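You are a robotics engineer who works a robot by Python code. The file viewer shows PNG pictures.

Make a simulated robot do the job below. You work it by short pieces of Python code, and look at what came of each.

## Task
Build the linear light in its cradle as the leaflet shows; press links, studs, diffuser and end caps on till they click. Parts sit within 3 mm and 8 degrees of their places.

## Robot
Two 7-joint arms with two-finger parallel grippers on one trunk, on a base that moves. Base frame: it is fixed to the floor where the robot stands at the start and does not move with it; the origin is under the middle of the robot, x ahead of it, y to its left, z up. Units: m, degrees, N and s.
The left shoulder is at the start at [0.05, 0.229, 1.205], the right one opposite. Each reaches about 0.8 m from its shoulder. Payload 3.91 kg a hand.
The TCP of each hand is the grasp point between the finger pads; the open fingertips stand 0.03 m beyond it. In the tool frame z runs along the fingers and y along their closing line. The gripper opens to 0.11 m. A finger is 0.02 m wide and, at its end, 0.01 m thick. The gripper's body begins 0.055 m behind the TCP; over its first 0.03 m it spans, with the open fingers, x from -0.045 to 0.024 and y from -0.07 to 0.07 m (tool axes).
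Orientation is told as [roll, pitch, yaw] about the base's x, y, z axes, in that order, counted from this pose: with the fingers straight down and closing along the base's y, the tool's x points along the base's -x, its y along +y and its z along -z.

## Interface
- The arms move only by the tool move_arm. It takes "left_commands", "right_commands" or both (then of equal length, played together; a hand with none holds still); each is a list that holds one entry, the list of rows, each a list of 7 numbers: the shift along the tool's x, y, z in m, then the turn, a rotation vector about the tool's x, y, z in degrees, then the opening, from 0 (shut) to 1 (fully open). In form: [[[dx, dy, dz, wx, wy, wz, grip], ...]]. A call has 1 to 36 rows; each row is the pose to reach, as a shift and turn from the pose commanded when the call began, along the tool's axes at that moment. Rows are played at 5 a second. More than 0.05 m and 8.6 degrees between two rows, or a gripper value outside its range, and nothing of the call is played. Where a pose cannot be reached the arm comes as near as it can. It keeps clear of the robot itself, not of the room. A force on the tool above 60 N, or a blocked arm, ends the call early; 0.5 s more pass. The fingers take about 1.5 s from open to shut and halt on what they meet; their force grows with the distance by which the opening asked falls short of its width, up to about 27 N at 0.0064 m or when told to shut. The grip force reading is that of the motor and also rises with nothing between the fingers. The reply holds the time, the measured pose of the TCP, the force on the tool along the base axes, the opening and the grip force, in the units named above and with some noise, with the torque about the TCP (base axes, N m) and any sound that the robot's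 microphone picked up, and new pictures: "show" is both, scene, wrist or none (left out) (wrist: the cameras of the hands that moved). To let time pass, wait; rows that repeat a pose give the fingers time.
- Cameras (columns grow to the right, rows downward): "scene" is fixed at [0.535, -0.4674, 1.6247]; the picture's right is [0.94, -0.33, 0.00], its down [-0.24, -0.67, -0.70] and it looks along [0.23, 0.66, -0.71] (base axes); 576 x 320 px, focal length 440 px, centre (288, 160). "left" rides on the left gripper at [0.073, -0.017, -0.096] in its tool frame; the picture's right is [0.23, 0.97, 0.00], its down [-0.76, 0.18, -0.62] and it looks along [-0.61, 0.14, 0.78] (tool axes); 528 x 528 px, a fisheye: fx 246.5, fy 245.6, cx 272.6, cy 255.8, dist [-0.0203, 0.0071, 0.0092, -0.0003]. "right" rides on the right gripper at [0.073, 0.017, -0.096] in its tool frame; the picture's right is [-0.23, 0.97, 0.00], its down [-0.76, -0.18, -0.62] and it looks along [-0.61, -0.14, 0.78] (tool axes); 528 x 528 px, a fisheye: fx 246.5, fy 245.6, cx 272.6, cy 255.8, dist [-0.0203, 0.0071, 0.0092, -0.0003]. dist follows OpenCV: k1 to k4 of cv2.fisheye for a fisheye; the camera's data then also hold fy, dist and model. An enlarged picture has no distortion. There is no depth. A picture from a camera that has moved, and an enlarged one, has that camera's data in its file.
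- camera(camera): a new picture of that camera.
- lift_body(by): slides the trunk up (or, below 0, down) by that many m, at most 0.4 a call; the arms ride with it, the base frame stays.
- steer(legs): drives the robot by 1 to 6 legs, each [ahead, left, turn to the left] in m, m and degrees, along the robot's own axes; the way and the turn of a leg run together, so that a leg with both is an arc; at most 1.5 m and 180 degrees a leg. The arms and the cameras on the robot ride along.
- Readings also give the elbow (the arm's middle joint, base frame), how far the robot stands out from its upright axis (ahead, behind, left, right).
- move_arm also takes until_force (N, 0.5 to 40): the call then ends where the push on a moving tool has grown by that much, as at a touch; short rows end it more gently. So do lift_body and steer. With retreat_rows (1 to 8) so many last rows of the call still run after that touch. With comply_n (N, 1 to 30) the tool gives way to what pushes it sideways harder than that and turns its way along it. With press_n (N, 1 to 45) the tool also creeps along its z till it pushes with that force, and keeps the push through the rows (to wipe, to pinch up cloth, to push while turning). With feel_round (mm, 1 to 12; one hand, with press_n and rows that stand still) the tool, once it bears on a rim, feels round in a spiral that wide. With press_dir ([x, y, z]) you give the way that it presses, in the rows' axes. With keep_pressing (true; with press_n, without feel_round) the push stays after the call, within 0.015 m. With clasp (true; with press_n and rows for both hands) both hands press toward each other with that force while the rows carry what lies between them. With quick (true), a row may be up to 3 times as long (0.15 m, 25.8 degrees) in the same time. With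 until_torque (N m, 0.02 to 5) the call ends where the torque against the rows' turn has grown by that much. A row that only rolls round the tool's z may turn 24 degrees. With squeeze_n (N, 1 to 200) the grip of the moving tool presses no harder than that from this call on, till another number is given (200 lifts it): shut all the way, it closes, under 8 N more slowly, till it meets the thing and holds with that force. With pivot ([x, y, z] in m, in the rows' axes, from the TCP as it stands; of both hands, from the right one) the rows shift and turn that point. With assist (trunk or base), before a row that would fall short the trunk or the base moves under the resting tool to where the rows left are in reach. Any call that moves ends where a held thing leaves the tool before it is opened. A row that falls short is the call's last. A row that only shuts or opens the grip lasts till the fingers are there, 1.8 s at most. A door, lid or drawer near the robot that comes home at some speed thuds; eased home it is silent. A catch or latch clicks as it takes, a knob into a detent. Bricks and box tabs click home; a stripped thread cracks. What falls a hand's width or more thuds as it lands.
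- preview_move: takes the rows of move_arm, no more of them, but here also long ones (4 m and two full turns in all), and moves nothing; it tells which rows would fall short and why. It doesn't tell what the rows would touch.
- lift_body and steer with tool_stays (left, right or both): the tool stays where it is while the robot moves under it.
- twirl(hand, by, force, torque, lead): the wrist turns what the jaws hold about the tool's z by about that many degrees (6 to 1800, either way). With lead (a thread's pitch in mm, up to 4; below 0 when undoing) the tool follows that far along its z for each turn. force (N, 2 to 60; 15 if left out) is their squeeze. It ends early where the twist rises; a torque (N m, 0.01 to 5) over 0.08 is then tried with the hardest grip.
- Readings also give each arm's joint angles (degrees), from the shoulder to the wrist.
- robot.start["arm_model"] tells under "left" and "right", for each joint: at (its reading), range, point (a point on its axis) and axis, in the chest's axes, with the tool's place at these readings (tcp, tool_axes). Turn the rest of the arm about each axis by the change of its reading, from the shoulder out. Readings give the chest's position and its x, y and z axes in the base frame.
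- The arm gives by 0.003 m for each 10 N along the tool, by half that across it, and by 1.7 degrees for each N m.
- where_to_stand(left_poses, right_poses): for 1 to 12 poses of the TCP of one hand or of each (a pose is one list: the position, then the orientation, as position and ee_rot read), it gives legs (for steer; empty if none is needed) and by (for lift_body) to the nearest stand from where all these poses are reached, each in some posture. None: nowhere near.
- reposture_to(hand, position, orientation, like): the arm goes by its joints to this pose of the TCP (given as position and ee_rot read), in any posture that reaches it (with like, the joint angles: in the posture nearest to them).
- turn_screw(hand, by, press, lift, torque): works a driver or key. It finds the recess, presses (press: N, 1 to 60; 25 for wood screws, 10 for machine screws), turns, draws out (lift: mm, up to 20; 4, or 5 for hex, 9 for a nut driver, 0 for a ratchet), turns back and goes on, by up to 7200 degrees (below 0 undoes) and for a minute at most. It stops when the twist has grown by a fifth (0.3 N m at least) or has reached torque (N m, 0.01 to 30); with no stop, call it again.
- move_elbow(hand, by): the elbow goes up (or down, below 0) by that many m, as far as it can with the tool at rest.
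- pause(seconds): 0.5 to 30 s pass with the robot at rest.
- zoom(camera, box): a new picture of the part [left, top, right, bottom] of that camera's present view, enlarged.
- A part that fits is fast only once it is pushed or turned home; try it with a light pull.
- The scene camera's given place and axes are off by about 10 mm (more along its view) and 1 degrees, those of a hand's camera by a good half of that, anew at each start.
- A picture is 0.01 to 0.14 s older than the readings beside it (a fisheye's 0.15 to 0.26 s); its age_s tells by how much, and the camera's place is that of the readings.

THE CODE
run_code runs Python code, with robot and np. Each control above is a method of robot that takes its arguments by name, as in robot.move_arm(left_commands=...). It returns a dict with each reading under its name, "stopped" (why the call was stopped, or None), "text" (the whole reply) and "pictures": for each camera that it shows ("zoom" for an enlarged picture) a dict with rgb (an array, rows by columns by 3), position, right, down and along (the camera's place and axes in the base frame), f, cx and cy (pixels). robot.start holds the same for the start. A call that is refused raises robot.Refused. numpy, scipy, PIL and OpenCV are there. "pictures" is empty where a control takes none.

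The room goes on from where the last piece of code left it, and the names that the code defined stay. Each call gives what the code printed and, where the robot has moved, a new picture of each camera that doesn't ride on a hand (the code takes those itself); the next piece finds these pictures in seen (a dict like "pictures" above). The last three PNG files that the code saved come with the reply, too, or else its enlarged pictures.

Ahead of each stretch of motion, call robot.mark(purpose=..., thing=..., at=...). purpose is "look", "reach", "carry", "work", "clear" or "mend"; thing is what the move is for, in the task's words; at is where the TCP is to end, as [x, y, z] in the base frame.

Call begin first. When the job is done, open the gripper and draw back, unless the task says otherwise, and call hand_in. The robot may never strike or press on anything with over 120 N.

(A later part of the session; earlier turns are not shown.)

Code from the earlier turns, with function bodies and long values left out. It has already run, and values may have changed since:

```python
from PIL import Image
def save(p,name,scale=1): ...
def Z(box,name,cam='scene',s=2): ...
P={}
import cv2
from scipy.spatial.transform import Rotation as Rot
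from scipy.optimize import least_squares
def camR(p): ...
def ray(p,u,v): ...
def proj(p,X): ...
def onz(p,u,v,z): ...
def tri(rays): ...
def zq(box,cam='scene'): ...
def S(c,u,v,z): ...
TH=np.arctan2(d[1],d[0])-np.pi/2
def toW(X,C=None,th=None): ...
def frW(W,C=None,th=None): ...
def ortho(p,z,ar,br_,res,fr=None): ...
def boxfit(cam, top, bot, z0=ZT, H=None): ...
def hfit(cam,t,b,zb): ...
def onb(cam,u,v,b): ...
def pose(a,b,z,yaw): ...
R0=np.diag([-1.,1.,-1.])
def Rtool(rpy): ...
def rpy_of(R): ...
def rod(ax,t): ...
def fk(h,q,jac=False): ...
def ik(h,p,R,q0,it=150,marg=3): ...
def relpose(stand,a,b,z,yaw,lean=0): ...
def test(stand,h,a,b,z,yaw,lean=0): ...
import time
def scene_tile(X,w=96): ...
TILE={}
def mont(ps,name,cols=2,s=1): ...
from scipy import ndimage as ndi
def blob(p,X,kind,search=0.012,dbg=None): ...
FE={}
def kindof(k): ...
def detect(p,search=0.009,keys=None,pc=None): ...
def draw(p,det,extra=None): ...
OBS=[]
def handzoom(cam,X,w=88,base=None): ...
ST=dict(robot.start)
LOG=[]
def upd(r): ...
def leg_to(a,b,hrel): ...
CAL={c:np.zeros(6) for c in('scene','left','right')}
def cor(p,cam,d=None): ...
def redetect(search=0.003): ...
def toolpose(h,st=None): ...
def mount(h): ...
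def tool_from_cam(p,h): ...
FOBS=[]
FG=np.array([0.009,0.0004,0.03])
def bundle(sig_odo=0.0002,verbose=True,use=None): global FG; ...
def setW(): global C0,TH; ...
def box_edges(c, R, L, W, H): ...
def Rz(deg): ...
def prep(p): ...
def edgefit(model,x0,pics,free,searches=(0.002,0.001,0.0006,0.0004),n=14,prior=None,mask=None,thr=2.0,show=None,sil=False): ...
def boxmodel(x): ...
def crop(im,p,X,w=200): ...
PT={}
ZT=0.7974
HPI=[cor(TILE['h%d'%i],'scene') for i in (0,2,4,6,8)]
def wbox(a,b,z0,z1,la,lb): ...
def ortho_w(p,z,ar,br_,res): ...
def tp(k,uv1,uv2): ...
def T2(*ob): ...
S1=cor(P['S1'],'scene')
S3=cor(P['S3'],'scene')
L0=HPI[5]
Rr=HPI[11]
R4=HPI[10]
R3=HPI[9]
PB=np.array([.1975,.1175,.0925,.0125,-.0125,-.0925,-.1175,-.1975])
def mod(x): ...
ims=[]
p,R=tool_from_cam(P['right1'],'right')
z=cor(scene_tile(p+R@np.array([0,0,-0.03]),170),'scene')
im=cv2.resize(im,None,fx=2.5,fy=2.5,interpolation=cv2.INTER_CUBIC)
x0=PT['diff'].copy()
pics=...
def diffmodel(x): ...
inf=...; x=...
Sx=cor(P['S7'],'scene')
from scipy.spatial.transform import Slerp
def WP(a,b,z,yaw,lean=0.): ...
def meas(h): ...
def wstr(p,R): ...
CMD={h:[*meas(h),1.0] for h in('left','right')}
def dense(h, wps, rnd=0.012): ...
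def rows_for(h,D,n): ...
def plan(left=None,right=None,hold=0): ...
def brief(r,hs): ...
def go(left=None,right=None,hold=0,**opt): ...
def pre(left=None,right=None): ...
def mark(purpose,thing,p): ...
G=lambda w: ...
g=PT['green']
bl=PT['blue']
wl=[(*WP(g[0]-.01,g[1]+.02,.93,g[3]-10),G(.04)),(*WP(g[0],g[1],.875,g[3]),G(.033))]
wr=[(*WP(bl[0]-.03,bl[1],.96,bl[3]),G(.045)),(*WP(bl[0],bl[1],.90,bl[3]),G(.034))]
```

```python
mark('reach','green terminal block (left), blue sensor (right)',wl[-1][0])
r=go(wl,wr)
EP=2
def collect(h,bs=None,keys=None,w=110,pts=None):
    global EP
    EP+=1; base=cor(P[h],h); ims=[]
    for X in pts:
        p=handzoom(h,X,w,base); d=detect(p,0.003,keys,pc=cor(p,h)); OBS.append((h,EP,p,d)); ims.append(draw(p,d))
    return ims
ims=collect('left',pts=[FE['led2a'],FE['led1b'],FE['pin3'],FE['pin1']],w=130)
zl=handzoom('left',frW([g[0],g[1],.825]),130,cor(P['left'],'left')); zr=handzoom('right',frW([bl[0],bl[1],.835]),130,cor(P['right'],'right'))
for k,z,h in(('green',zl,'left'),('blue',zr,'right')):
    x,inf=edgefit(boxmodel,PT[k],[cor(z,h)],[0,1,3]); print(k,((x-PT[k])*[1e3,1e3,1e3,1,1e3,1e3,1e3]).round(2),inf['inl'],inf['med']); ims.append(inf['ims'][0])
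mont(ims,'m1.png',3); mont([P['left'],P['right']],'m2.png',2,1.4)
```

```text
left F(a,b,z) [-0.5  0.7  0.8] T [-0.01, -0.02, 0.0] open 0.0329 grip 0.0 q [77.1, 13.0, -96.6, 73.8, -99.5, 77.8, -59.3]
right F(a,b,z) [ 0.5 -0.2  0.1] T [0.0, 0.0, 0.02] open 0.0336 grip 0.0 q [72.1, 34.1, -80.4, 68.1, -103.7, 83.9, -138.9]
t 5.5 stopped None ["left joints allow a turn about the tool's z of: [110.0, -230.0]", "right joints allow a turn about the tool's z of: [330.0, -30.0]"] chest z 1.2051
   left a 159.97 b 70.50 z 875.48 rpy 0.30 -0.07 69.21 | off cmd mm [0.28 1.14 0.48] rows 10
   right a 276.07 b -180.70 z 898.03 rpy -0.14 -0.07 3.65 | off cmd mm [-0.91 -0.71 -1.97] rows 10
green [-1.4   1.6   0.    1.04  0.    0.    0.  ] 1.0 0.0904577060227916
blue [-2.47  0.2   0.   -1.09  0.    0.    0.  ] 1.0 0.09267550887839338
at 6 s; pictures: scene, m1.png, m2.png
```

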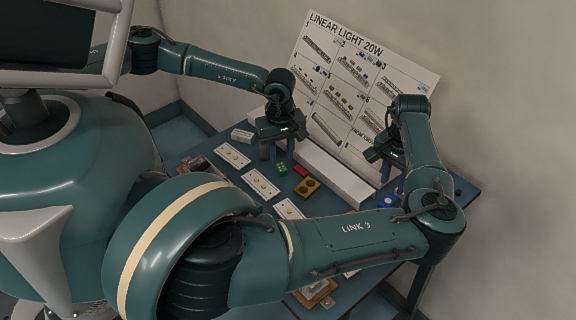

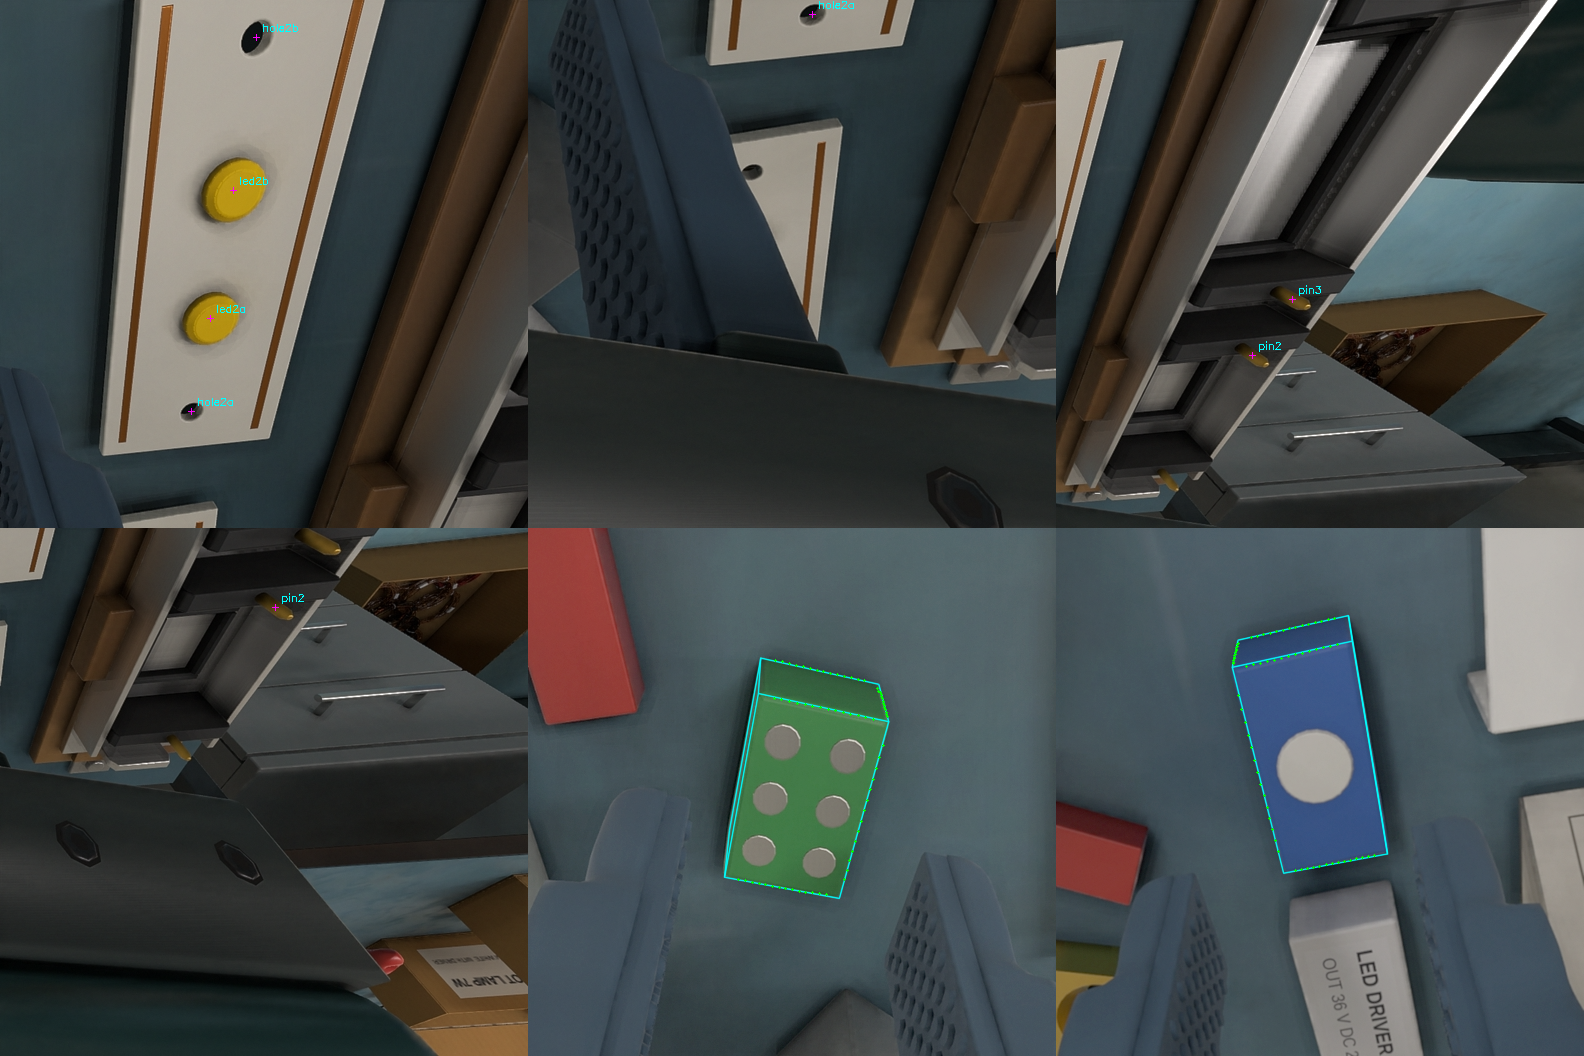

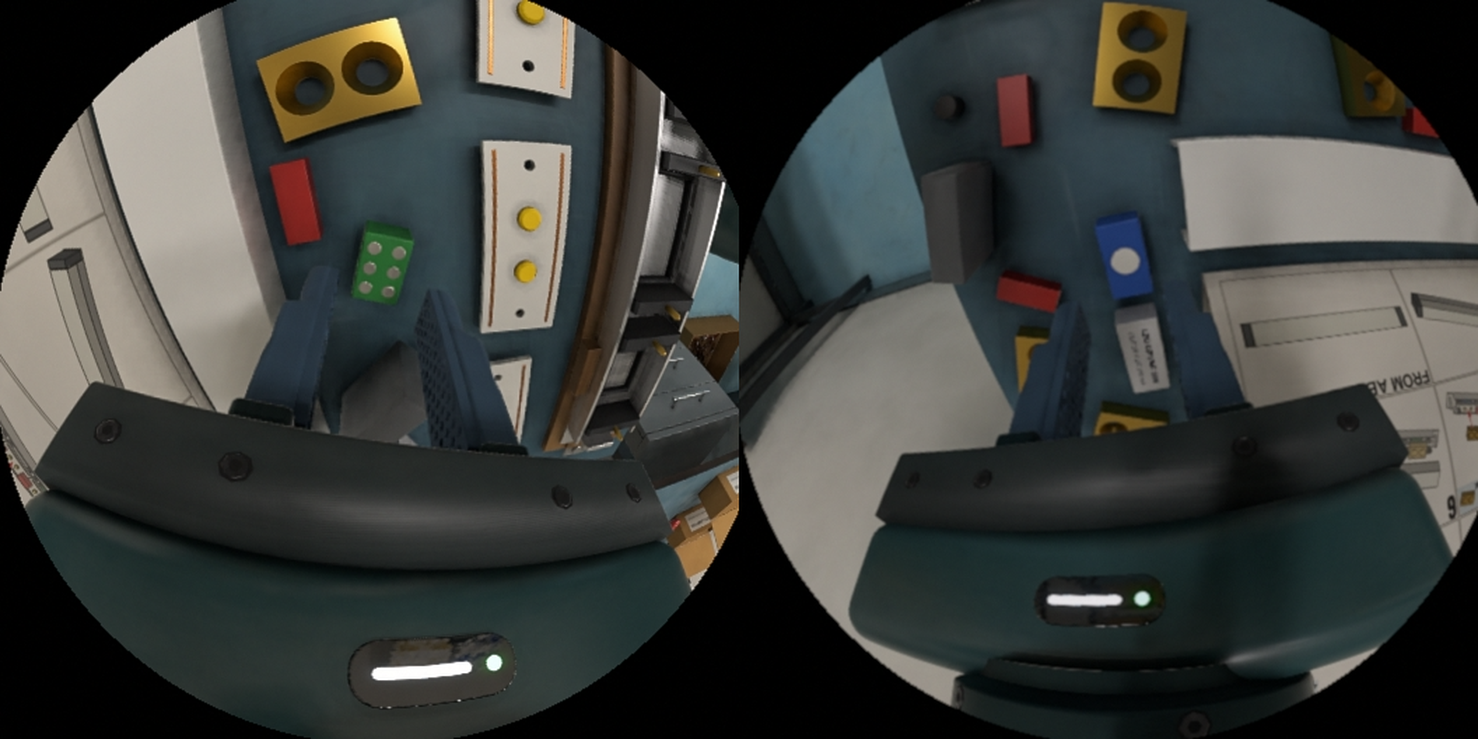

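```python
for h in('left','right'):
    for i in range(3):
        r=robot.camera(camera=h); p=r['pictures'][h]; print(h,r.get('t'),p['age_s'],wstr(*tool_from_cam(p,h)))
print(r['text'])
def shift_pic(p,e,c):
    # move the picture's camera rigidly by e (m, rad) about point c
    q={k:v for k,v in p.items()}; Rr=Rot.from_rotvec(e[3:]).as_matrix(); q['position']=c+Rr@(p['position']-c)+e[:3]
    q['right'],q['down'],q['along']=(Rr@camR(p)).T; return q
def posefit(h,keys,show=True):
    p,R=meas(h); base=cor(P[h],h); pics=[cor(handzoom(h,frW([PT[k][0],PT[k][1],ZT+PT[k][6]/2]),130,base),h) for k in keys]
    E0=sum([boxmodel(PT[k]) for k in keys],[])
    def mod(x):
        Ri=Rot.from_rotvec(x[3:]).as_matrix().T; f=lambda X:p+Ri@(X-p-x[:3]); return [(f(A),f(B),n1,n2) for A,B,n1,n2 in E0]
    x,inf=edgefit(mod,np.zeros(6),pics,range(6),searches=(0.003,0.002,0.001,0.0006,0.0004))
    Wm=Rz(-np.degrees(TH)); print(h,'true-read: mm',(Wm@x[:3]*1e3).round(2),'deg',np.degrees(Wm@x[3:]).round(2),inf['n'],round(inf['inl'],2),round(inf['med'],3))
    return x,inf['ims']
x,i1=posefit('left',['green','link1','ref1']); x,i2=posefit('right',['blue','link2','ref2','link3'])
mont(i1+i2,'m1.png',4,0.75)
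```

```text
left None 0.193 a 159.97 b 70.50 z 875.48 rpy 0.30 -0.07 69.21
left None 0.193 a 159.97 b 70.50 z 875.48 rpy 0.30 -0.07 69.21
left None 0.193 a 159.97 b 70.50 z 875.48 rpy 0.30 -0.07 69.21
right None 0.253 a 276.07 b -180.70 z 898.03 rpy -0.14 -0.07 3.65
right None 0.253 a 276.07 b -180.70 z 898.03 rpy -0.14 -0.07 3.65
right None 0.253 a 276.07 b -180.70 z 898.03 rpy -0.14 -0.07 3.65
taken
left true-read: mm [ 1.06 -1.83 -0.03] deg [ 0.24 -0.22  0.42] 333 1.0 0.067
right true-read: mm [ 1.49 -0.36  1.31] deg [ 0.27 -0.38  0.12] 492 0.93 0.131
at 6 s; pictures: m1.png
```

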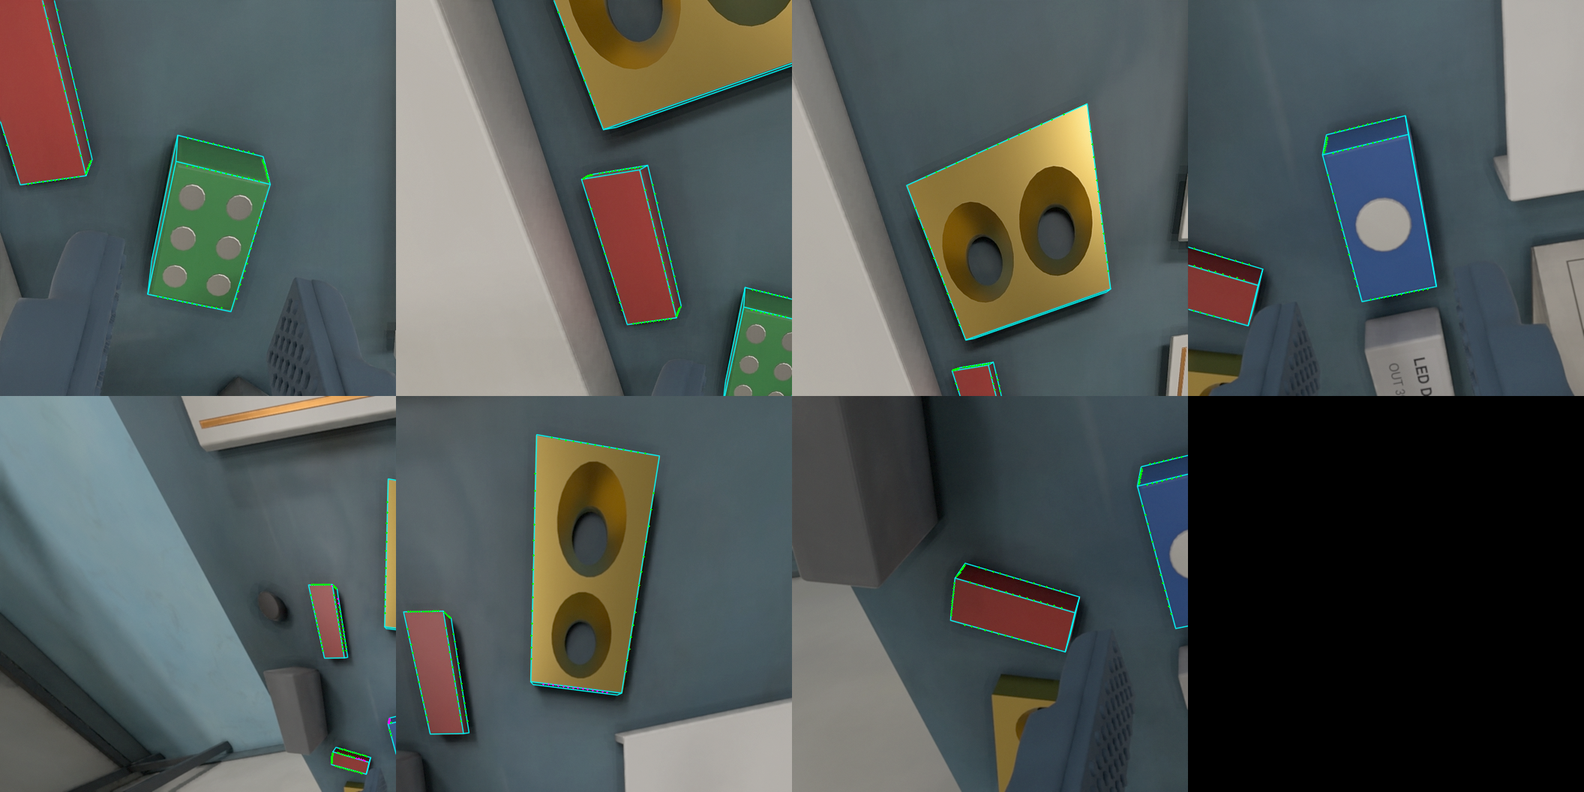

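```python
def obb_hits(o,X,boxes,eps=0.0004):
    # True where the sight line from o to X (n,3) passes through a box (c,R,half)
    X=np.atleast_2d(X); hit=np.zeros(len(X),bool)
    for c,R,hf in boxes:
        oo=(o-c)@R; d=(X-o)@R; d=np.where(abs(d)<1e-9,1e-9,d); h=np.maximum(hf-eps,1e-4)
        t1=(-h-oo)/d; t2=(h-oo)/d; tn=np.minimum(t1,t2).max(1); tf=np.maximum(t1,t2).min(1)
        hit|=(tn<tf)&(tn<1)&(tf>0)
    return hit
def wobb(a,b,z0,z1,la,lb,ang=0): return (frW([a,b,(z0+z1)/2]),Rz(np.degrees(TH)+ang),np.array([la,lb,z1-z0])/2)
def pobb(x): return wobb(x[0],x[1],x[2],x[2]+x[6],x[4],x[5],x[3])
HM=np.array([.8095,.8268,.026,.0288,.8315,.008,.0040,.0040,.001,.2385])  # floor, wall top, wi, wo, rib top, rib t, rim h, rim out, rim play, half length
POCK=[(.1575,.034,.022),(.0525,.060,.026),(-.0525,.060,.026),(-.1575,.046,.024)]
def seg(A,B,n,n1=None,n2=None): return [(A+(B-A)*i/n,A+(B-A)*(i+1)/n,n1,n2) for i in range(n)]
def house_edges(m,pock=(0,1,2,3)):
    zf,zw,wi,wo,zr,tr,hr,ro,pl,hl=m; E=[]; ea=Rz(np.degrees(TH))[:,0]; eb=Rz(np.degrees(TH))[:,1]; ez=np.array([0,0,1.])
    for b in PB:
        for s in(-1,1):
            E.append((frW([-.021,b+s*tr/2,zr]),frW([.021,b+s*tr/2,zr]),ez,s*eb)); E.append((frW([-.024,b+s*tr/2,zf]),frW([.024,b+s*tr/2,zf]),-ez,s*eb))
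    for i in pock:
        b,L,W=POCK[i]; E+=wbox(0,b,zf,zf+hr,W+2*ro,L+2*ro)[:8]
        for s in(-1,1):
            E.append((frW([-W/2,b+s*(L/2+pl),zf]),frW([W/2,b+s*(L/2+pl),zf]),-ez,-s*eb)); E.append((frW([s*(W/2+pl),b-L/2,zf]),frW([s*(W/2+pl),b+L/2,zf]),-ez,-s*ea))
    for s in(-1,1):
        E+=seg(frW([s*wo,-.213,zw]),frW([s*wo,.213,zw]),8,ez,s*ea); E+=seg(frW([s*wi,-.213,zw]),frW([s*wi,.213,zw]),8,ez,-s*ea)
    return E
def house_boxes():
    zf,zw,wi,wo,zr,tr=HM[:6]
    return [wobb(0,b,zf,zr,2*wi,tr) for b in PB]+[wobb(s*(wi+wo)/2,0,zf,zw,wo-wi,.43) for s in(-1,1)]+[wobb(0,s*.2275,zf,zf+.018,.03,.006) for s in(-1,1)]+[wobb(0,b,zr,.8435,.005,.005) for b in PB]
def mk_mask(boxes): return lambda p,X: not obb_hits(p['position'],X,boxes)[0]
t0=time.time()
HPI2=HPI+[cor(o[2],o[0]) for o in OBS if o[0]=='left' and o[1]==0]
x,inf=edgefit(house_edges,HM,HPI2,range(9),searches=(0.0012,0.0008,0.0005,0.0004),n=6,mask=mk_mask(house_boxes()),sil=True,thr=4)
print(x*1e3,inf['n'],inf['inl'],inf['med'],time.time()-t0); HM=x
mont([inf['ims'][i] for i in(5,9,12,13)],'m1.png',2,1.4)
```

```text
[809.3449 826.7314  25.9835  29.1267 831.5301   7.8636   4.7889   3.7726   0.8433 238.5   ] 1602 0.9269662921348315 0.10351808132822601 3.1336145401000977
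at 6 s; pictures: m1.png
```

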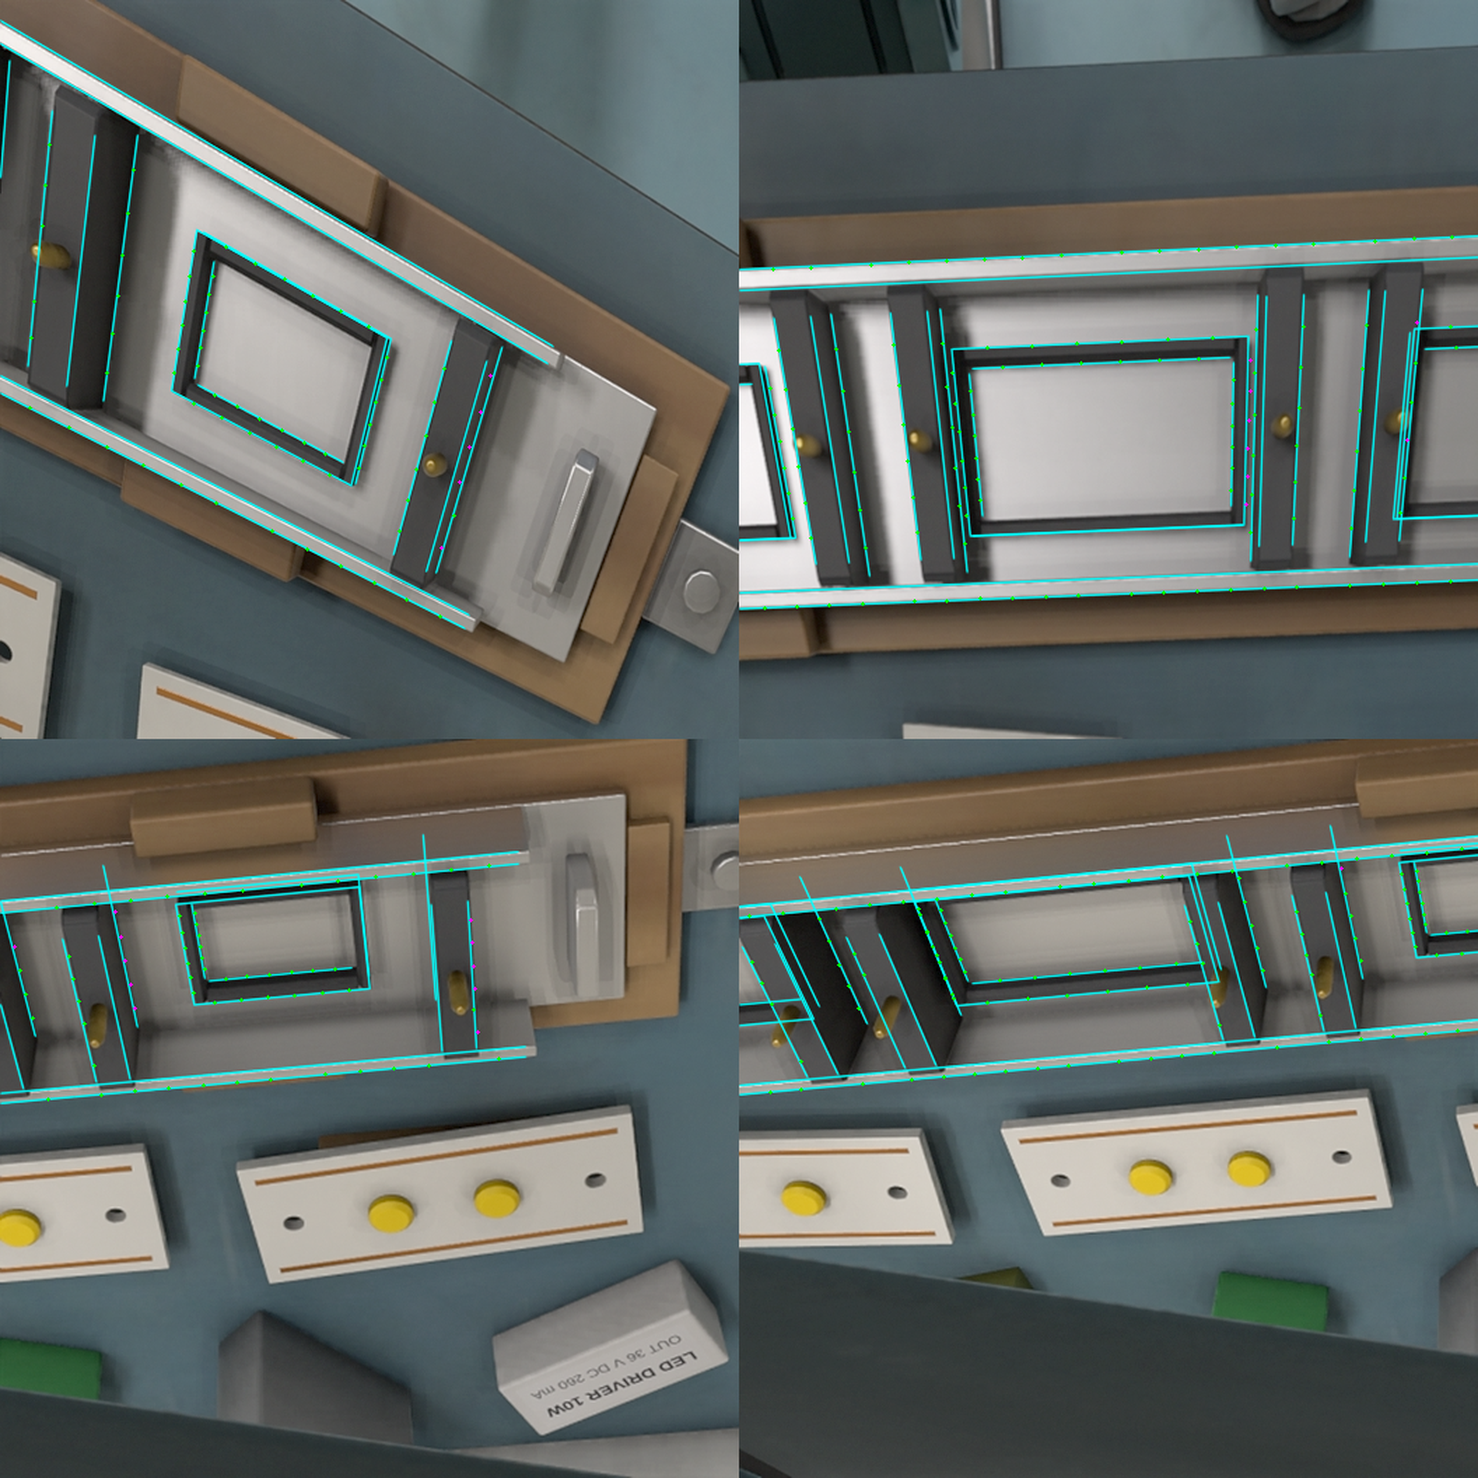

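```python
OBS=[o for o in OBS if o[1]<2]
allp=[cor(o[2],o[0]) for o in OBS]
for n in range(1,5):
    A,B=toW(FE['hole%da'%n]),toW(FE['hole%db'%n]); c=(A+B)/2; ang=np.degrees(np.arctan2(*(A-B)[[1,0]]))
    pics=[p for p in allp if (lambda uv:30<uv[0]<p['rgb'].shape[1]-30 and 30<uv[1]<p['rgb'].shape[0]-30)(proj(p,frW(c))[0])]
    x,inf=edgefit(boxmodel,[c[0],c[1],.806,ang,.102,.044,.003],pics,range(7),searches=(0.001,0.0006,0.0004)); PT['board%d'%n]=x
    print(n,(x*[1e3,1e3,1e3,1,1e3,1e3,1e3]).round(2),(c*1e3).round(2),round(ang,2),inf['n'],round(inf['inl'],2),round(inf['med'],3))
ims=[]; FT2={}
for h in('left','right'):
    p,R=tool_from_cam(P[h],h); op=ST[h+'_opening']
    z=handzoom(h,p+R@np.array([0,0,.025]),110,cor(P[h],h)); FT2[h]=z
    im=np.clip((np.asarray(z['rgb'])/255.)**0.55*255,0,255).astype(np.uint8); im=cv2.resize(im,None,fx=1.5,fy=1.5,interpolation=cv2.INTER_CUBIC)
    for s in(-1,1):
        for x in(-1,1):
            u,v=proj(cor(z,h),p+R@np.array([x*FG[0],s*(op/2+FG[1]),FG[2]]))[0]*1.5; cv2.circle(im,(int(u),int(v)),2,(255,0,255),-1)
    ims.append(im)
mont(ims,'m1.png',2)
```

```text
1 [ 93.32 191.44 805.44  94.66 102.3   44.13   3.38] [ 93.14 191.22 809.07] 94.73 503 0.9 0.094
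2 [ 88.05  65.11 805.53  90.03 102.31  44.05   3.36] [ 87.92  65.   809.04] 90.02 531 0.82 0.111
3 [ 83.31 -61.81 805.5   84.45 102.16  43.92   3.57] [ 83.23 -61.84 809.07] 84.5 457 0.92 0.065
4 [  89.75 -206.4   805.95   85.66  102.15   44.21    3.31] [  89.74 -206.32  809.07] 85.65 168 0.87 0.073
at 6 s; pictures: m1.png
```

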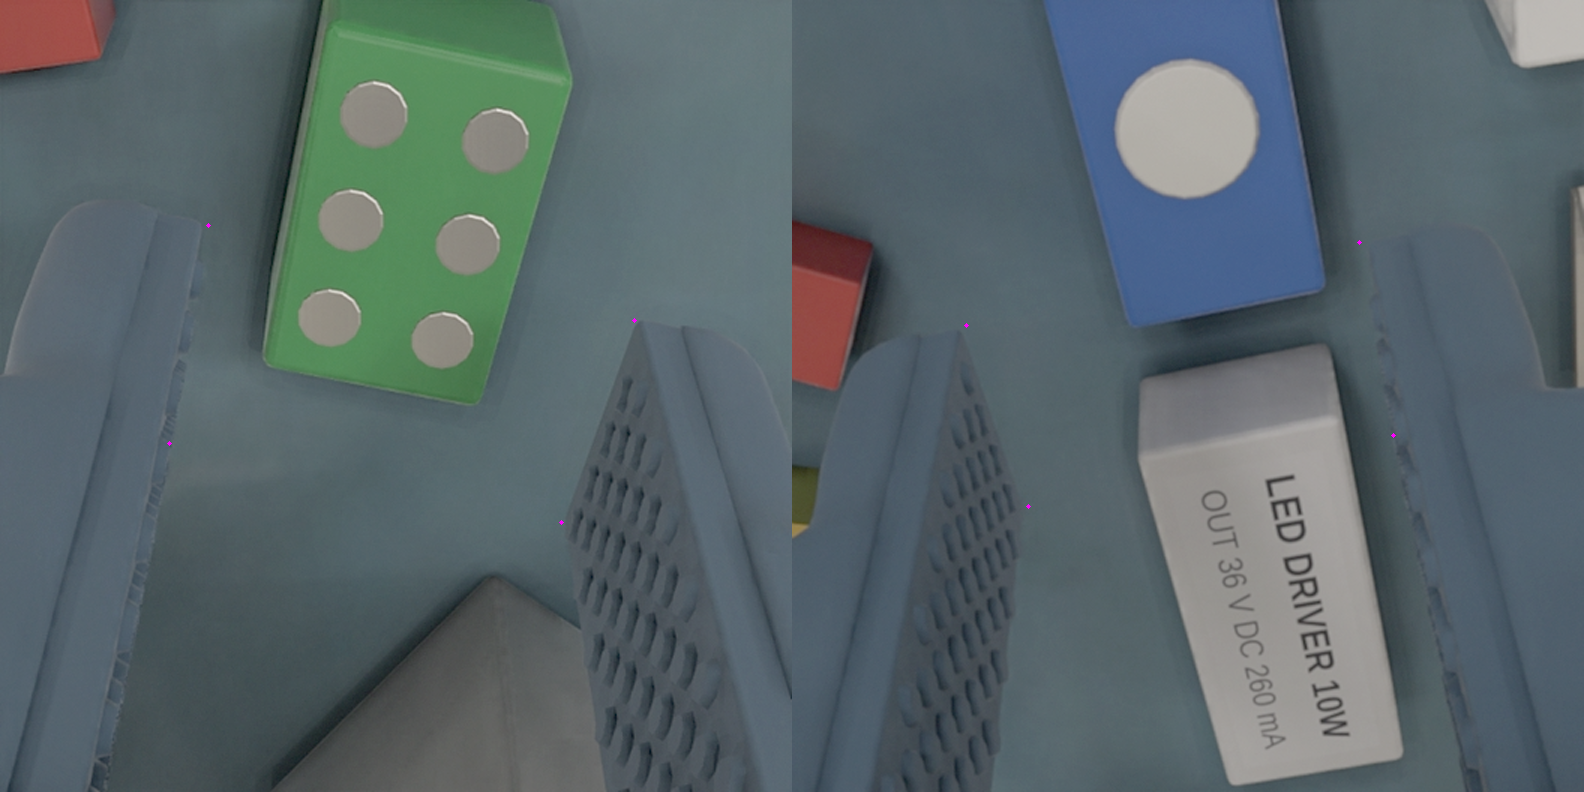

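```python
CAL0={k:v.copy() for k,v in CAL.items()}
for h,uv,sx,sy in [('left',(201,223),1,-1),('left',(639,321),1,1),('left',(566,524),-1,1),('right',(169,330),1,-1),('right',(232,508),-1,-1),('right',(572,239),1,1)]:
    FOBS.append((h,FT2[h],(uv[0]/1.5,uv[1]/1.5),sx,sy,0.033 if h=='left' else 0.034))
def fres(x):
    out=[]
    for h,p,uv,sx,sy,op in FOBS:
        t,Rm=mount(h); d=x[:3] if h=='left' else x[3:6]; dc=ray(p,*uv)[1]@camR(p)
        out.append(np.cross((np.array([sx*x[6],sy*(op/2+x[7]),.03])-t-Rm@d)@(Rm@Rot.from_rotvec(CAL0[h][3:]).as_matrix()),dc))
    return np.concatenate(out)*1e3
s=least_squares(fres,np.r_[CAL0['left'][:3],CAL0['right'][:3],.0095,0],x_scale=1e-3); print(s.x*1e3,np.linalg.norm(s.fun.reshape(-1,3),axis=1).round(2))
CAL['left'][:3]=s.x[:3]; CAL['right'][:3]=s.x[3:6]
for n in range(1,5):
    A,B=toW(FE['hole%da'%n]),toW(FE['hole%db'%n]); c=(A+B)/2
    PT['board%d'%n]=np.array([c[0],c[1],.8056,np.degrees(np.arctan2(*(A-B)[[1,0]])),.1022,.044,.0034])
HELD={'left':None,'right':None}   # name, (c,R) in the tool frame
SKIP=set(); POCKV=[0,1,2,3]
def hand_boxes(h,p,R):
    op=ST[h+'_opening']; B=[(p+R@np.array([0,s*(op/2+.006),-.0125]),R,np.array([.0125,.009,.0445])) for s in(-1,1)]
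    B.append((p+R@np.array([-.0105,0,-.085]),R,np.array([.037,.075,.0325])))
    if HELD[h]:
        k,c,Rr=HELD[h]; B.append((p+R@c,R@Rr,PT[k][4:7]/2+.002))
    return B
def static_model(skip=()):
    held={v[0] for v in HELD.values() if v}; E=house_edges(HM,POCKV); B=house_boxes()
    for k,x in PT.items():
        if k in held: continue
        B.append(pobb(x))
        if k not in SKIP and k not in skip: E+=diffmodel(x) if k=='diff' else boxmodel(x)
    return E,B
def views(h,w=150):
    b=P[h]; p,R=tool_from_cam(b,h); u,v=proj(cor(b,h),p+R@np.array([0,0,.04]))[0]; out=[]
    for du,dv in((0,0),(-115,-10),(115,-10),(0,-105)):
        out.append(cor(robot.zoom(camera=h,box=[float(u+du-w/2),float(max(0,v+dv-w/2)),float(u+du+w/2),float(max(0,v+dv-w/2)+w)])['pictures']['zoom'],h))
    return out
LASTX={'left':np.zeros(6),'right':np.zeros(6)}; TRUE={}; VW={}
def localize(h,skip=(),save_to='loc.png',rmax=0.16,setcmd=True,x0=None,srch=(0.003,0.002,0.001,0.0006,0.0004)):
    p,R=meas(h); pics=views(h); E0,B=static_model(skip)
    E0=[e for e in E0 if np.linalg.norm(((e[0]+e[1])/2-p)[:2])<rmax]; B=[b for b in B if np.linalg.norm((b[0]-p)[:2])<rmax+.08 or b[2].max()>.1]
    A0=np.array([e[0] for e in E0]); B0=np.array([e[1] for e in E0]); cur={'x':np.zeros(6)}; HB=hand_boxes(h,p,R)
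    def mod(x):
        cur['x']=x; Rr=Rot.from_rotvec(x[3:]).as_matrix(); A=p+(A0-p-x[:3])@Rr; Bq=p+(B0-p-x[:3])@Rr
        return [(a,b,e[2],e[3]) for a,b,e in zip(A,Bq,E0)]
    def mask(pc,X):
        x=cur['x']; Rr=Rot.from_rotvec(x[3:]).as_matrix(); f=lambda Y:p+x[:3]+Rr@(Y-p)
        return not(obb_hits(pc['position'],X,HB)[0] or obb_hits(f(pc['position']),f(X),B)[0])
    x,inf=edgefit(mod,LASTX[h] if x0 is None else x0,pics,range(6),searches=srch,n=8,mask=mask,sil=True,thr=3,prior=lambda x:np.r_[x[:3]/.003,x[3:]/.004])
    LASTX[h]=x; Wm=Rz(-np.degrees(TH)); pt,Rt=p+x[:3],Rot.from_rotvec(x[3:]).as_matrix()@R; TRUE[h]=(pt,Rt)
    VW[h]=[shift_pic(q,x,p) for q in pics]
    print(h,'true',wstr(pt,Rt),'| true-read',(Wm@x[:3]*1e3).round(2),np.degrees(Wm@x[3:]).round(2),'true-cmd',(Wm@(pt-CMD[h][0])*1e3).round(2),'n',inf['n'],round(inf['inl'],2),round(inf['med'],3))
    if setcmd: CMD[h][0],CMD[h][1]=pt,Rt
    if save_to: mont(inf['ims'],save_to,4,0.75)
    return pt,Rt
t0=time.time(); localize('left',save_to='m1.png'); localize('right',save_to='m2.png'); print(time.time()-t0)
```

```text
[-0.8797  1.8365 14.3547 -2.0828  1.5281 -0.4103  9.6368  0.4838] [0.15 0.32 0.11 0.1  0.17 0.14 0.19 0.26 0.2  0.04 0.04 0.29 0.11 0.2 ]
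left true a 161.35 b 69.67 z 874.43 rpy 0.21 -0.00 69.56 | true-read [ 1.38 -0.83 -1.06] [-0.1  -0.06  0.35] true-cmd [ 1.66  0.31 -0.57] n 315 0.97 0.061
right true a 278.82 b -180.86 z 897.63 rpy -0.21 -0.21 3.67 | true-read [ 2.75 -0.16 -0.4 ] [-0.06 -0.14  0.02] true-cmd [ 1.84 -0.86 -2.37] n 320 0.95 0.095
11.41532301902771
at 6 s; pictures: m1.png, m2.png
```

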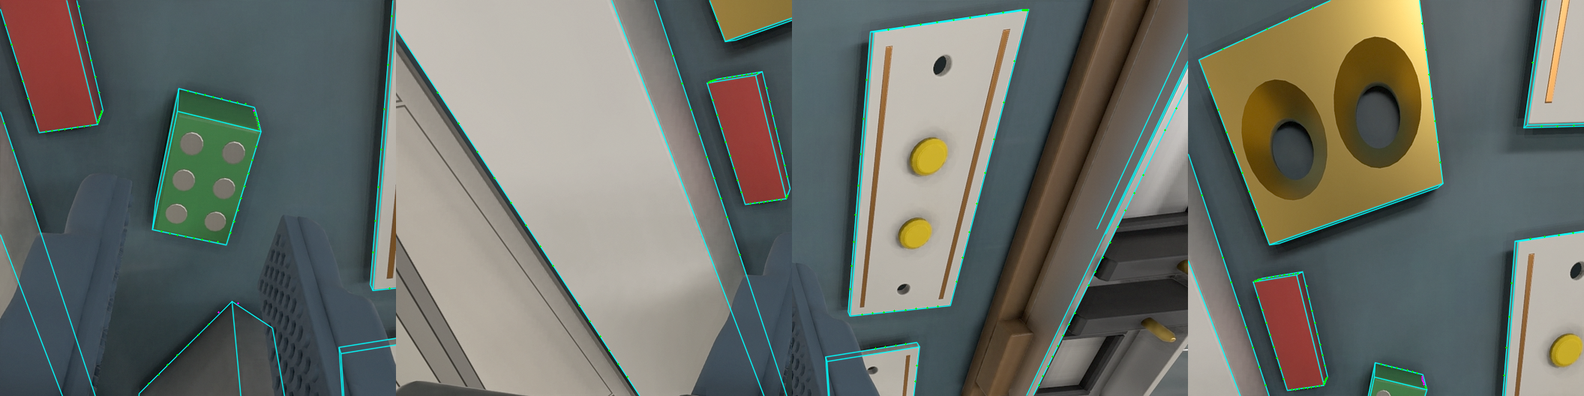

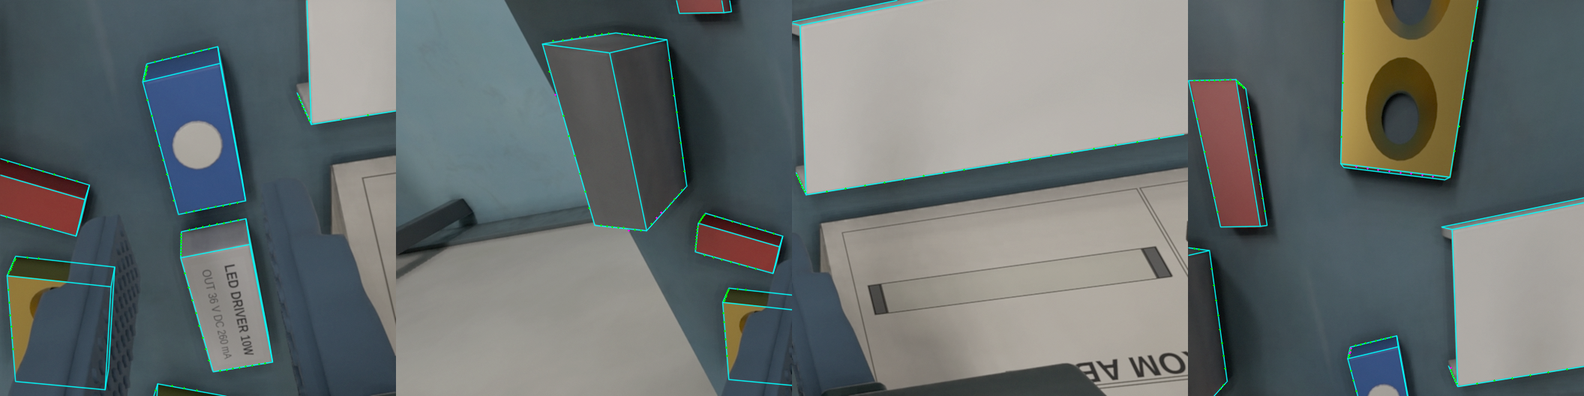

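```python
def go(left=None,right=None,hold=0,grip=None,grip0=None,**opt):
    # grip0: a first row that only sets the opening; grip: a last row that only sets it
    if grip0 is not None:
        for h,gv in grip0.items(): CMD[h][2]=gv
    kw,D=plan(left,right,hold)
    for h in D:
        rr=kw[h+'_commands'][0]
        if grip is not None: rr.append(rr[-1][:6]+[float(grip.get(h,rr[-1][6]))])
        if grip0 is not None: rr.insert(0,[0.]*6+[float(CMD[h][2])])
    before={h:meas(h) for h in D}
    r=upd(robot.move_arm(**kw,**opt)); brief(r,D)
    for h,d in D.items():
        p,R=meas(h); x=LASTX[h]; pe,Re=p+x[:3],Rot.from_rotvec(x[3:]).as_matrix()@R; gl=kw[h+'_commands'][0][-1][6]
        if r['stopped'] is None and 'press_n' not in opt: CMD[h]=[d[4][0],d[4][1],gl]
        else: CMD[h]=[pe,Re,gl]
        print('  ',h,'est',wstr(pe,Re),'| off aim mm',(Rz(-np.degrees(TH))@(pe-d[4][0])*1e3).round(2),'rows',len(kw[h+'_commands'][0]))
    return r
def inhand(h,k,pose=None,free=(0,1,2,3,4,5),save_to='hand.png',sig=(.002,.001,.0008,.03,.04,.02)):
    # fit the held part in the tool frame
    p,R=meas(h); _,c,Rr=HELD[h]; dims=PT[k][4:7]; base=cor(P[h],h)
    w=float(np.clip(dims[0]*1500+45,88,200)) if k!='diff' else 200
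    pics=[cor(handzoom(h,p+R@c,w,base),h)]; op=ST[h+'_opening']
    HB=hand_boxes(h,p,R)[:3]; HB=[(b[0],b[1],b[2]-np.array([.0015,.002,.001])) for b in HB]
    def pose_(x): return c+x[:3],Rot.from_rotvec(x[3:]).as_matrix()@Rr
    def mod(x):
        cc,RR=pose_(x); return box_edges(p+R@cc,R@RR,*dims)
    x,inf=edgefit(mod,np.zeros(6),pics,free,searches=(0.002,0.001,0.0006,0.0004),n=16,mask=mk_mask(HB),thr=2.5,prior=lambda x:x/np.array(sig)*3)
    cc,RR=pose_(x); HELD[h]=(k,cc,RR)
    print(k,'in hand c',(cc*1e3).round(2),'moved',(x[:3]*1e3).round(2),np.degrees(x[3:]).round(2),'n',inf['n'],round(inf['inl'],2),round(inf['med'],3))
    if save_to: mont(inf['ims'],save_to,1,1.5)
def took(h,k,pose=None):
    p,R=pose or CMD[h][:2]; c,Rp,_=pobb(PT[k]); cc=R.T@(c-p); Rr=R.T@Rp
    HELD[h]=(k,cc,Rr)
g=PT['green']; tgt=WP(g[0],g[1],.8365,g[3])
mark('reach','green terminal block',tgt[0])
r=go(left=[(*tgt,G(.033),0.5)],grip={'left':0})
localize('left',skip=['green'],save_to='m1.png',setcmd=False); localize('right',save_to=None,setcmd=False)
took('left','green',TRUE['left']); inhand('left','green')
```

```text
left F(a,b,z) [-4.4  3.5 26. ] T [0.16, 0.4, -0.01] open 0.0 grip 19.2 q [74.6, 11.9, -97.9, 71.3, -101.3, 75.3, -59.6]
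t 7.0 stopped None ["left joints allow a turn about the tool's z of: [110.0, -260.0]"] chest z 1.204
   left est a 157.62 b 69.84 z 848.00 rpy -0.12 -0.29 69.89 | off aim mm [-2.07  0.48 11.5 ] rows 5
left true a 159.78 b 68.22 z 848.21 rpy 0.24 -0.24 69.68 | true-read [ 3.54 -2.45 -0.84] [-0.02  0.3   0.14] true-cmd [ 0.09 -1.14 11.71] n 228 0.96 0.042
right true a 277.03 b -181.05 z 898.75 rpy -0.15 -0.41 3.66 | true-read [ 2.77 -0.89 -1.48] [-0.01 -0.18 -0.04] true-cmd [-1.79 -0.19  1.12] n 362 0.94 0.116
Traceback (most recent call last):
  File "code29", line 39, in <module>
    took('left','green',TRUE['left']); inhand('left','green')
                                       ~~~~~~^^^^^^^^^^^^^^^^
  File "code29", line 28, in inhand
    x,inf=edgefit(mod,np.zeros(6),pics,free,searches=(0.002,0.001,0.0006,0.0004),n=16,mask=mk_mask(HB),thr=2.5,prior=lambda x:x/np.array(sig)*3)
          ~~~~~~~^^^^^^^^^^^^^^^^^^^^^^^^^^^^^^^^^^^^^^^^^^^^^^^^^^^^^^^^^^^^^^^^^^^^^^^^^^^^^^^^^^^^^^^^^^^^^^^^^^^^^^^^^^^^^^^^^^^^^^^^^^^^^^^
  File "code19", line 52, in edgefit
    s=least_squares(res,x[free],loss='cauchy',f_scale=max(1,sr/0.0005),x_scale='jac'); x[free]=s.x
  File "code19", line 48, in res
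    m=M[:,0]==pi
      ~^^^^^
IndexError: too many indices for array: array is 1-dimensional, but 2 were indexed
at 7 s; pictures: scene, m1.png
```

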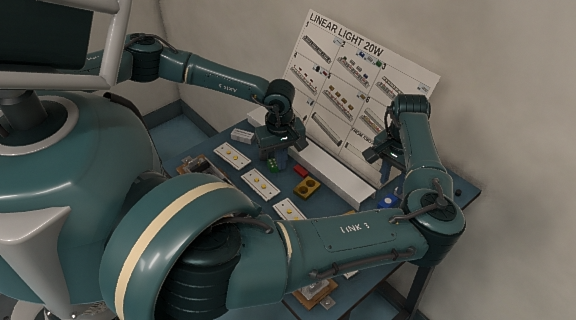

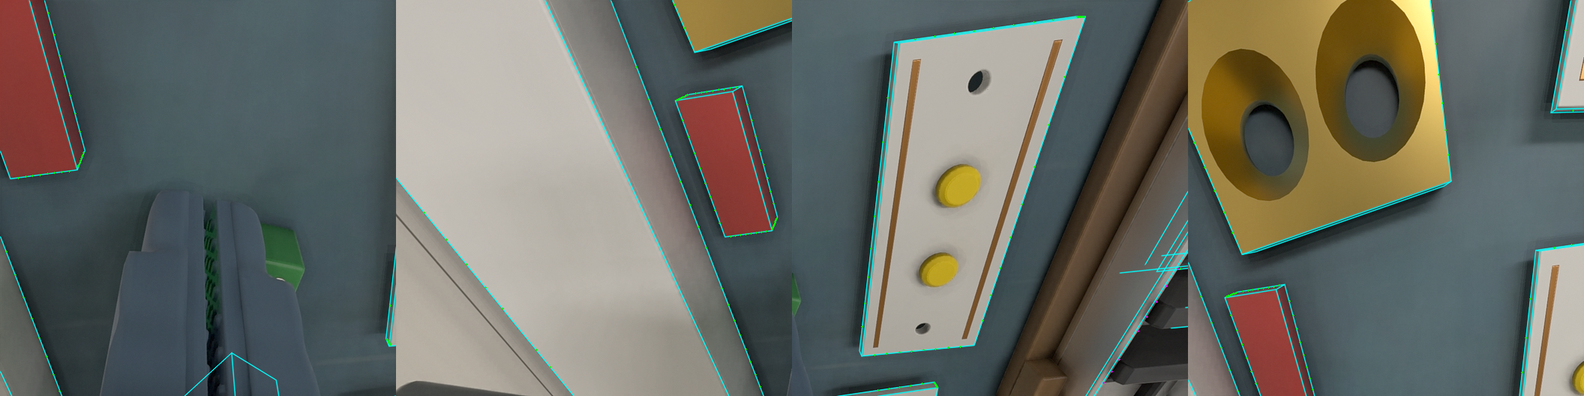

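```python
HELD['left']=None
print(LOG[-1]); 
p,R=TRUE['left']
z=handzoom('left',frW([g[0],g[1],.815]),130,cor(P['left'],'left')); zs=scene_tile(frW([g[0],g[1],.82]))
gam=lambda p,e=0.6:np.clip((np.asarray(p['rgb'])/255.)**e*255,0,255).astype(np.uint8)
mont([gam(z)],'m1.png',1,1.5); mont([gam(zs)],'m2.png',1,2)
```

```text
t: 7.0
left_position: [0.77, 0.2615, 0.8497]
left_ee_rot: [0.1, -0.5, 89.8]
left_wrist_force: [-5.3, 1.8, 26.0]
left_torque: [0.16, 0.4, -0.01]
left_opening: 0.0
left_grip_force: 19.2
left_joint angles: [74.6, 11.9, -97.9, 71.3, -101.3, 75.3, -59.6]
left_elbow: [0.5136, 0.3907, 1.1184]
right_position: [0.9657, 0.065, 0.9005]
right_ee_rot: [-0.2, -0.3, 23.6]
right_wrist_force: [-0.8, 0.0, -0.2]
right_torque: [0.0, -0.01, 0.0]
right_opening: 0.0336
right_grip_force: 0.0
right_joint angles: [72.1, 34.1, -80.4, 68.0, -103.7, 83.9, -138.9]
right_elbow: [0.8218, -0.1933, 1.1244]
left joints allow a turn about the tool's z of: [110.0, -260.0]
trunk travel left (down, up): [-0.425, 0.078]
robot x, y, heading: [0.3605, -0.0249, 31.2]
stands out: [0.611, 0.295, 0.339, 0.453]
chest position: [0.358, -0.0237, 1.204]
chest axes: [[0.8545, 0.5195, 0.0024], [-0.5195, 0.8545, -0.0002], [-0.0022, -0.0011, 1.0]]
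at 7 s; pictures: m1.png, m2.png
```

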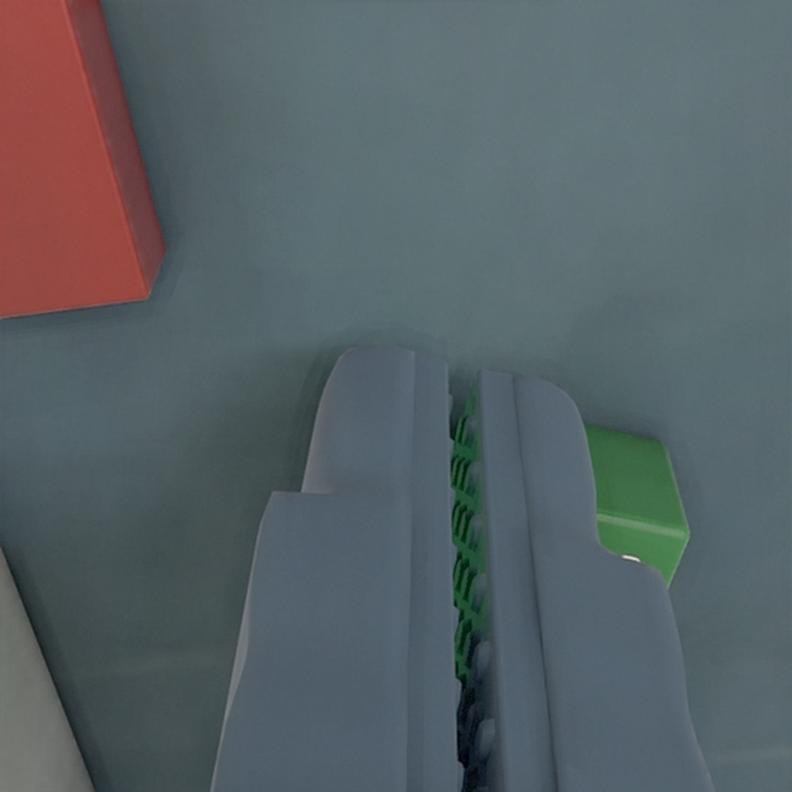

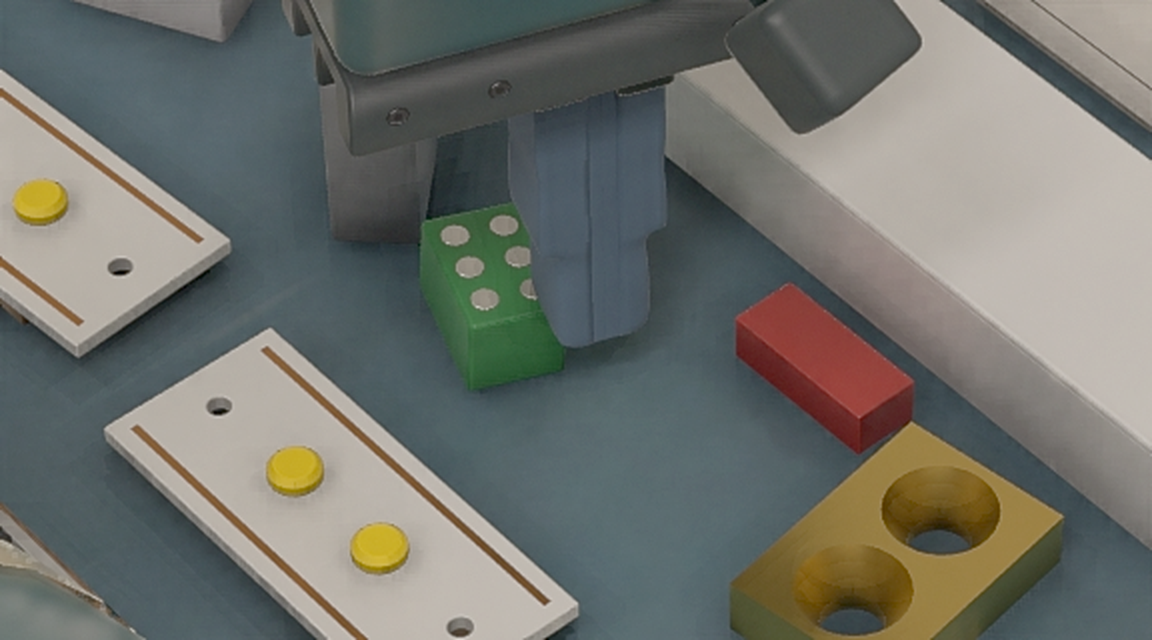

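```python
zc=cor(zs,'scene',CAL0['scene'])
c=[toW(onz(zc,u/2,v/2,ZT+.0192)) for u,v in[(421,224),(468,327)]]; print(c)
x0=PT['green'].copy(); d=c[0]-c[1]; x0[3]=np.degrees(np.arctan2(d[1],d[0])); m=(c[0]+c[1])/2; x0[:2]=m[:2]+.011*np.array([np.sin(np.radians(x0[3])),-np.cos(np.radians(x0[3]))])
x,inf=edgefit(boxmodel,x0,[zc],[0,1,3],mask=mk_mask(hand_boxes('left',*TRUE['left']))); print(x*[1e3,1e3,1e3,1,1e3,1e3,1e3],PT['green'],inf['inl'])
im=inf['ims'][0]; p,R=TRUE['left']
for sx in(-1,1):
    u,v=proj(zc,p+R@np.array([sx*.0096,0,.03]))[0]; cv2.circle(im,(int(u),int(v)),2,(255,0,0),-1)
mont([im],'m1.png',1,2)
xg=x
print(np.array(plan(left=[(*tgt,G(.033),0.5)])[0]['left_commands'][0]))
```

```text
[array([0.1488, 0.113 , 0.8166]), array([0.1373, 0.0828, 0.8166])]
[151.9015  93.4323 797.5925  69.2985  33.5883  21.5916  19.1865] [ 0.1597  0.0694  0.7976 69.5912  0.0336  0.0216  0.0192] 0.7272727272727273
[[-0.      0.     -0.      0.      0.     -0.      0.0397]
 [-0.      0.     -0.      0.      0.     -0.      0.154 ]
 [-0.      0.     -0.      0.      0.     -0.      0.2608]
 [ 0.      0.      0.      0.      0.      0.      0.3   ]]
at 7 s; pictures: m1.png
```

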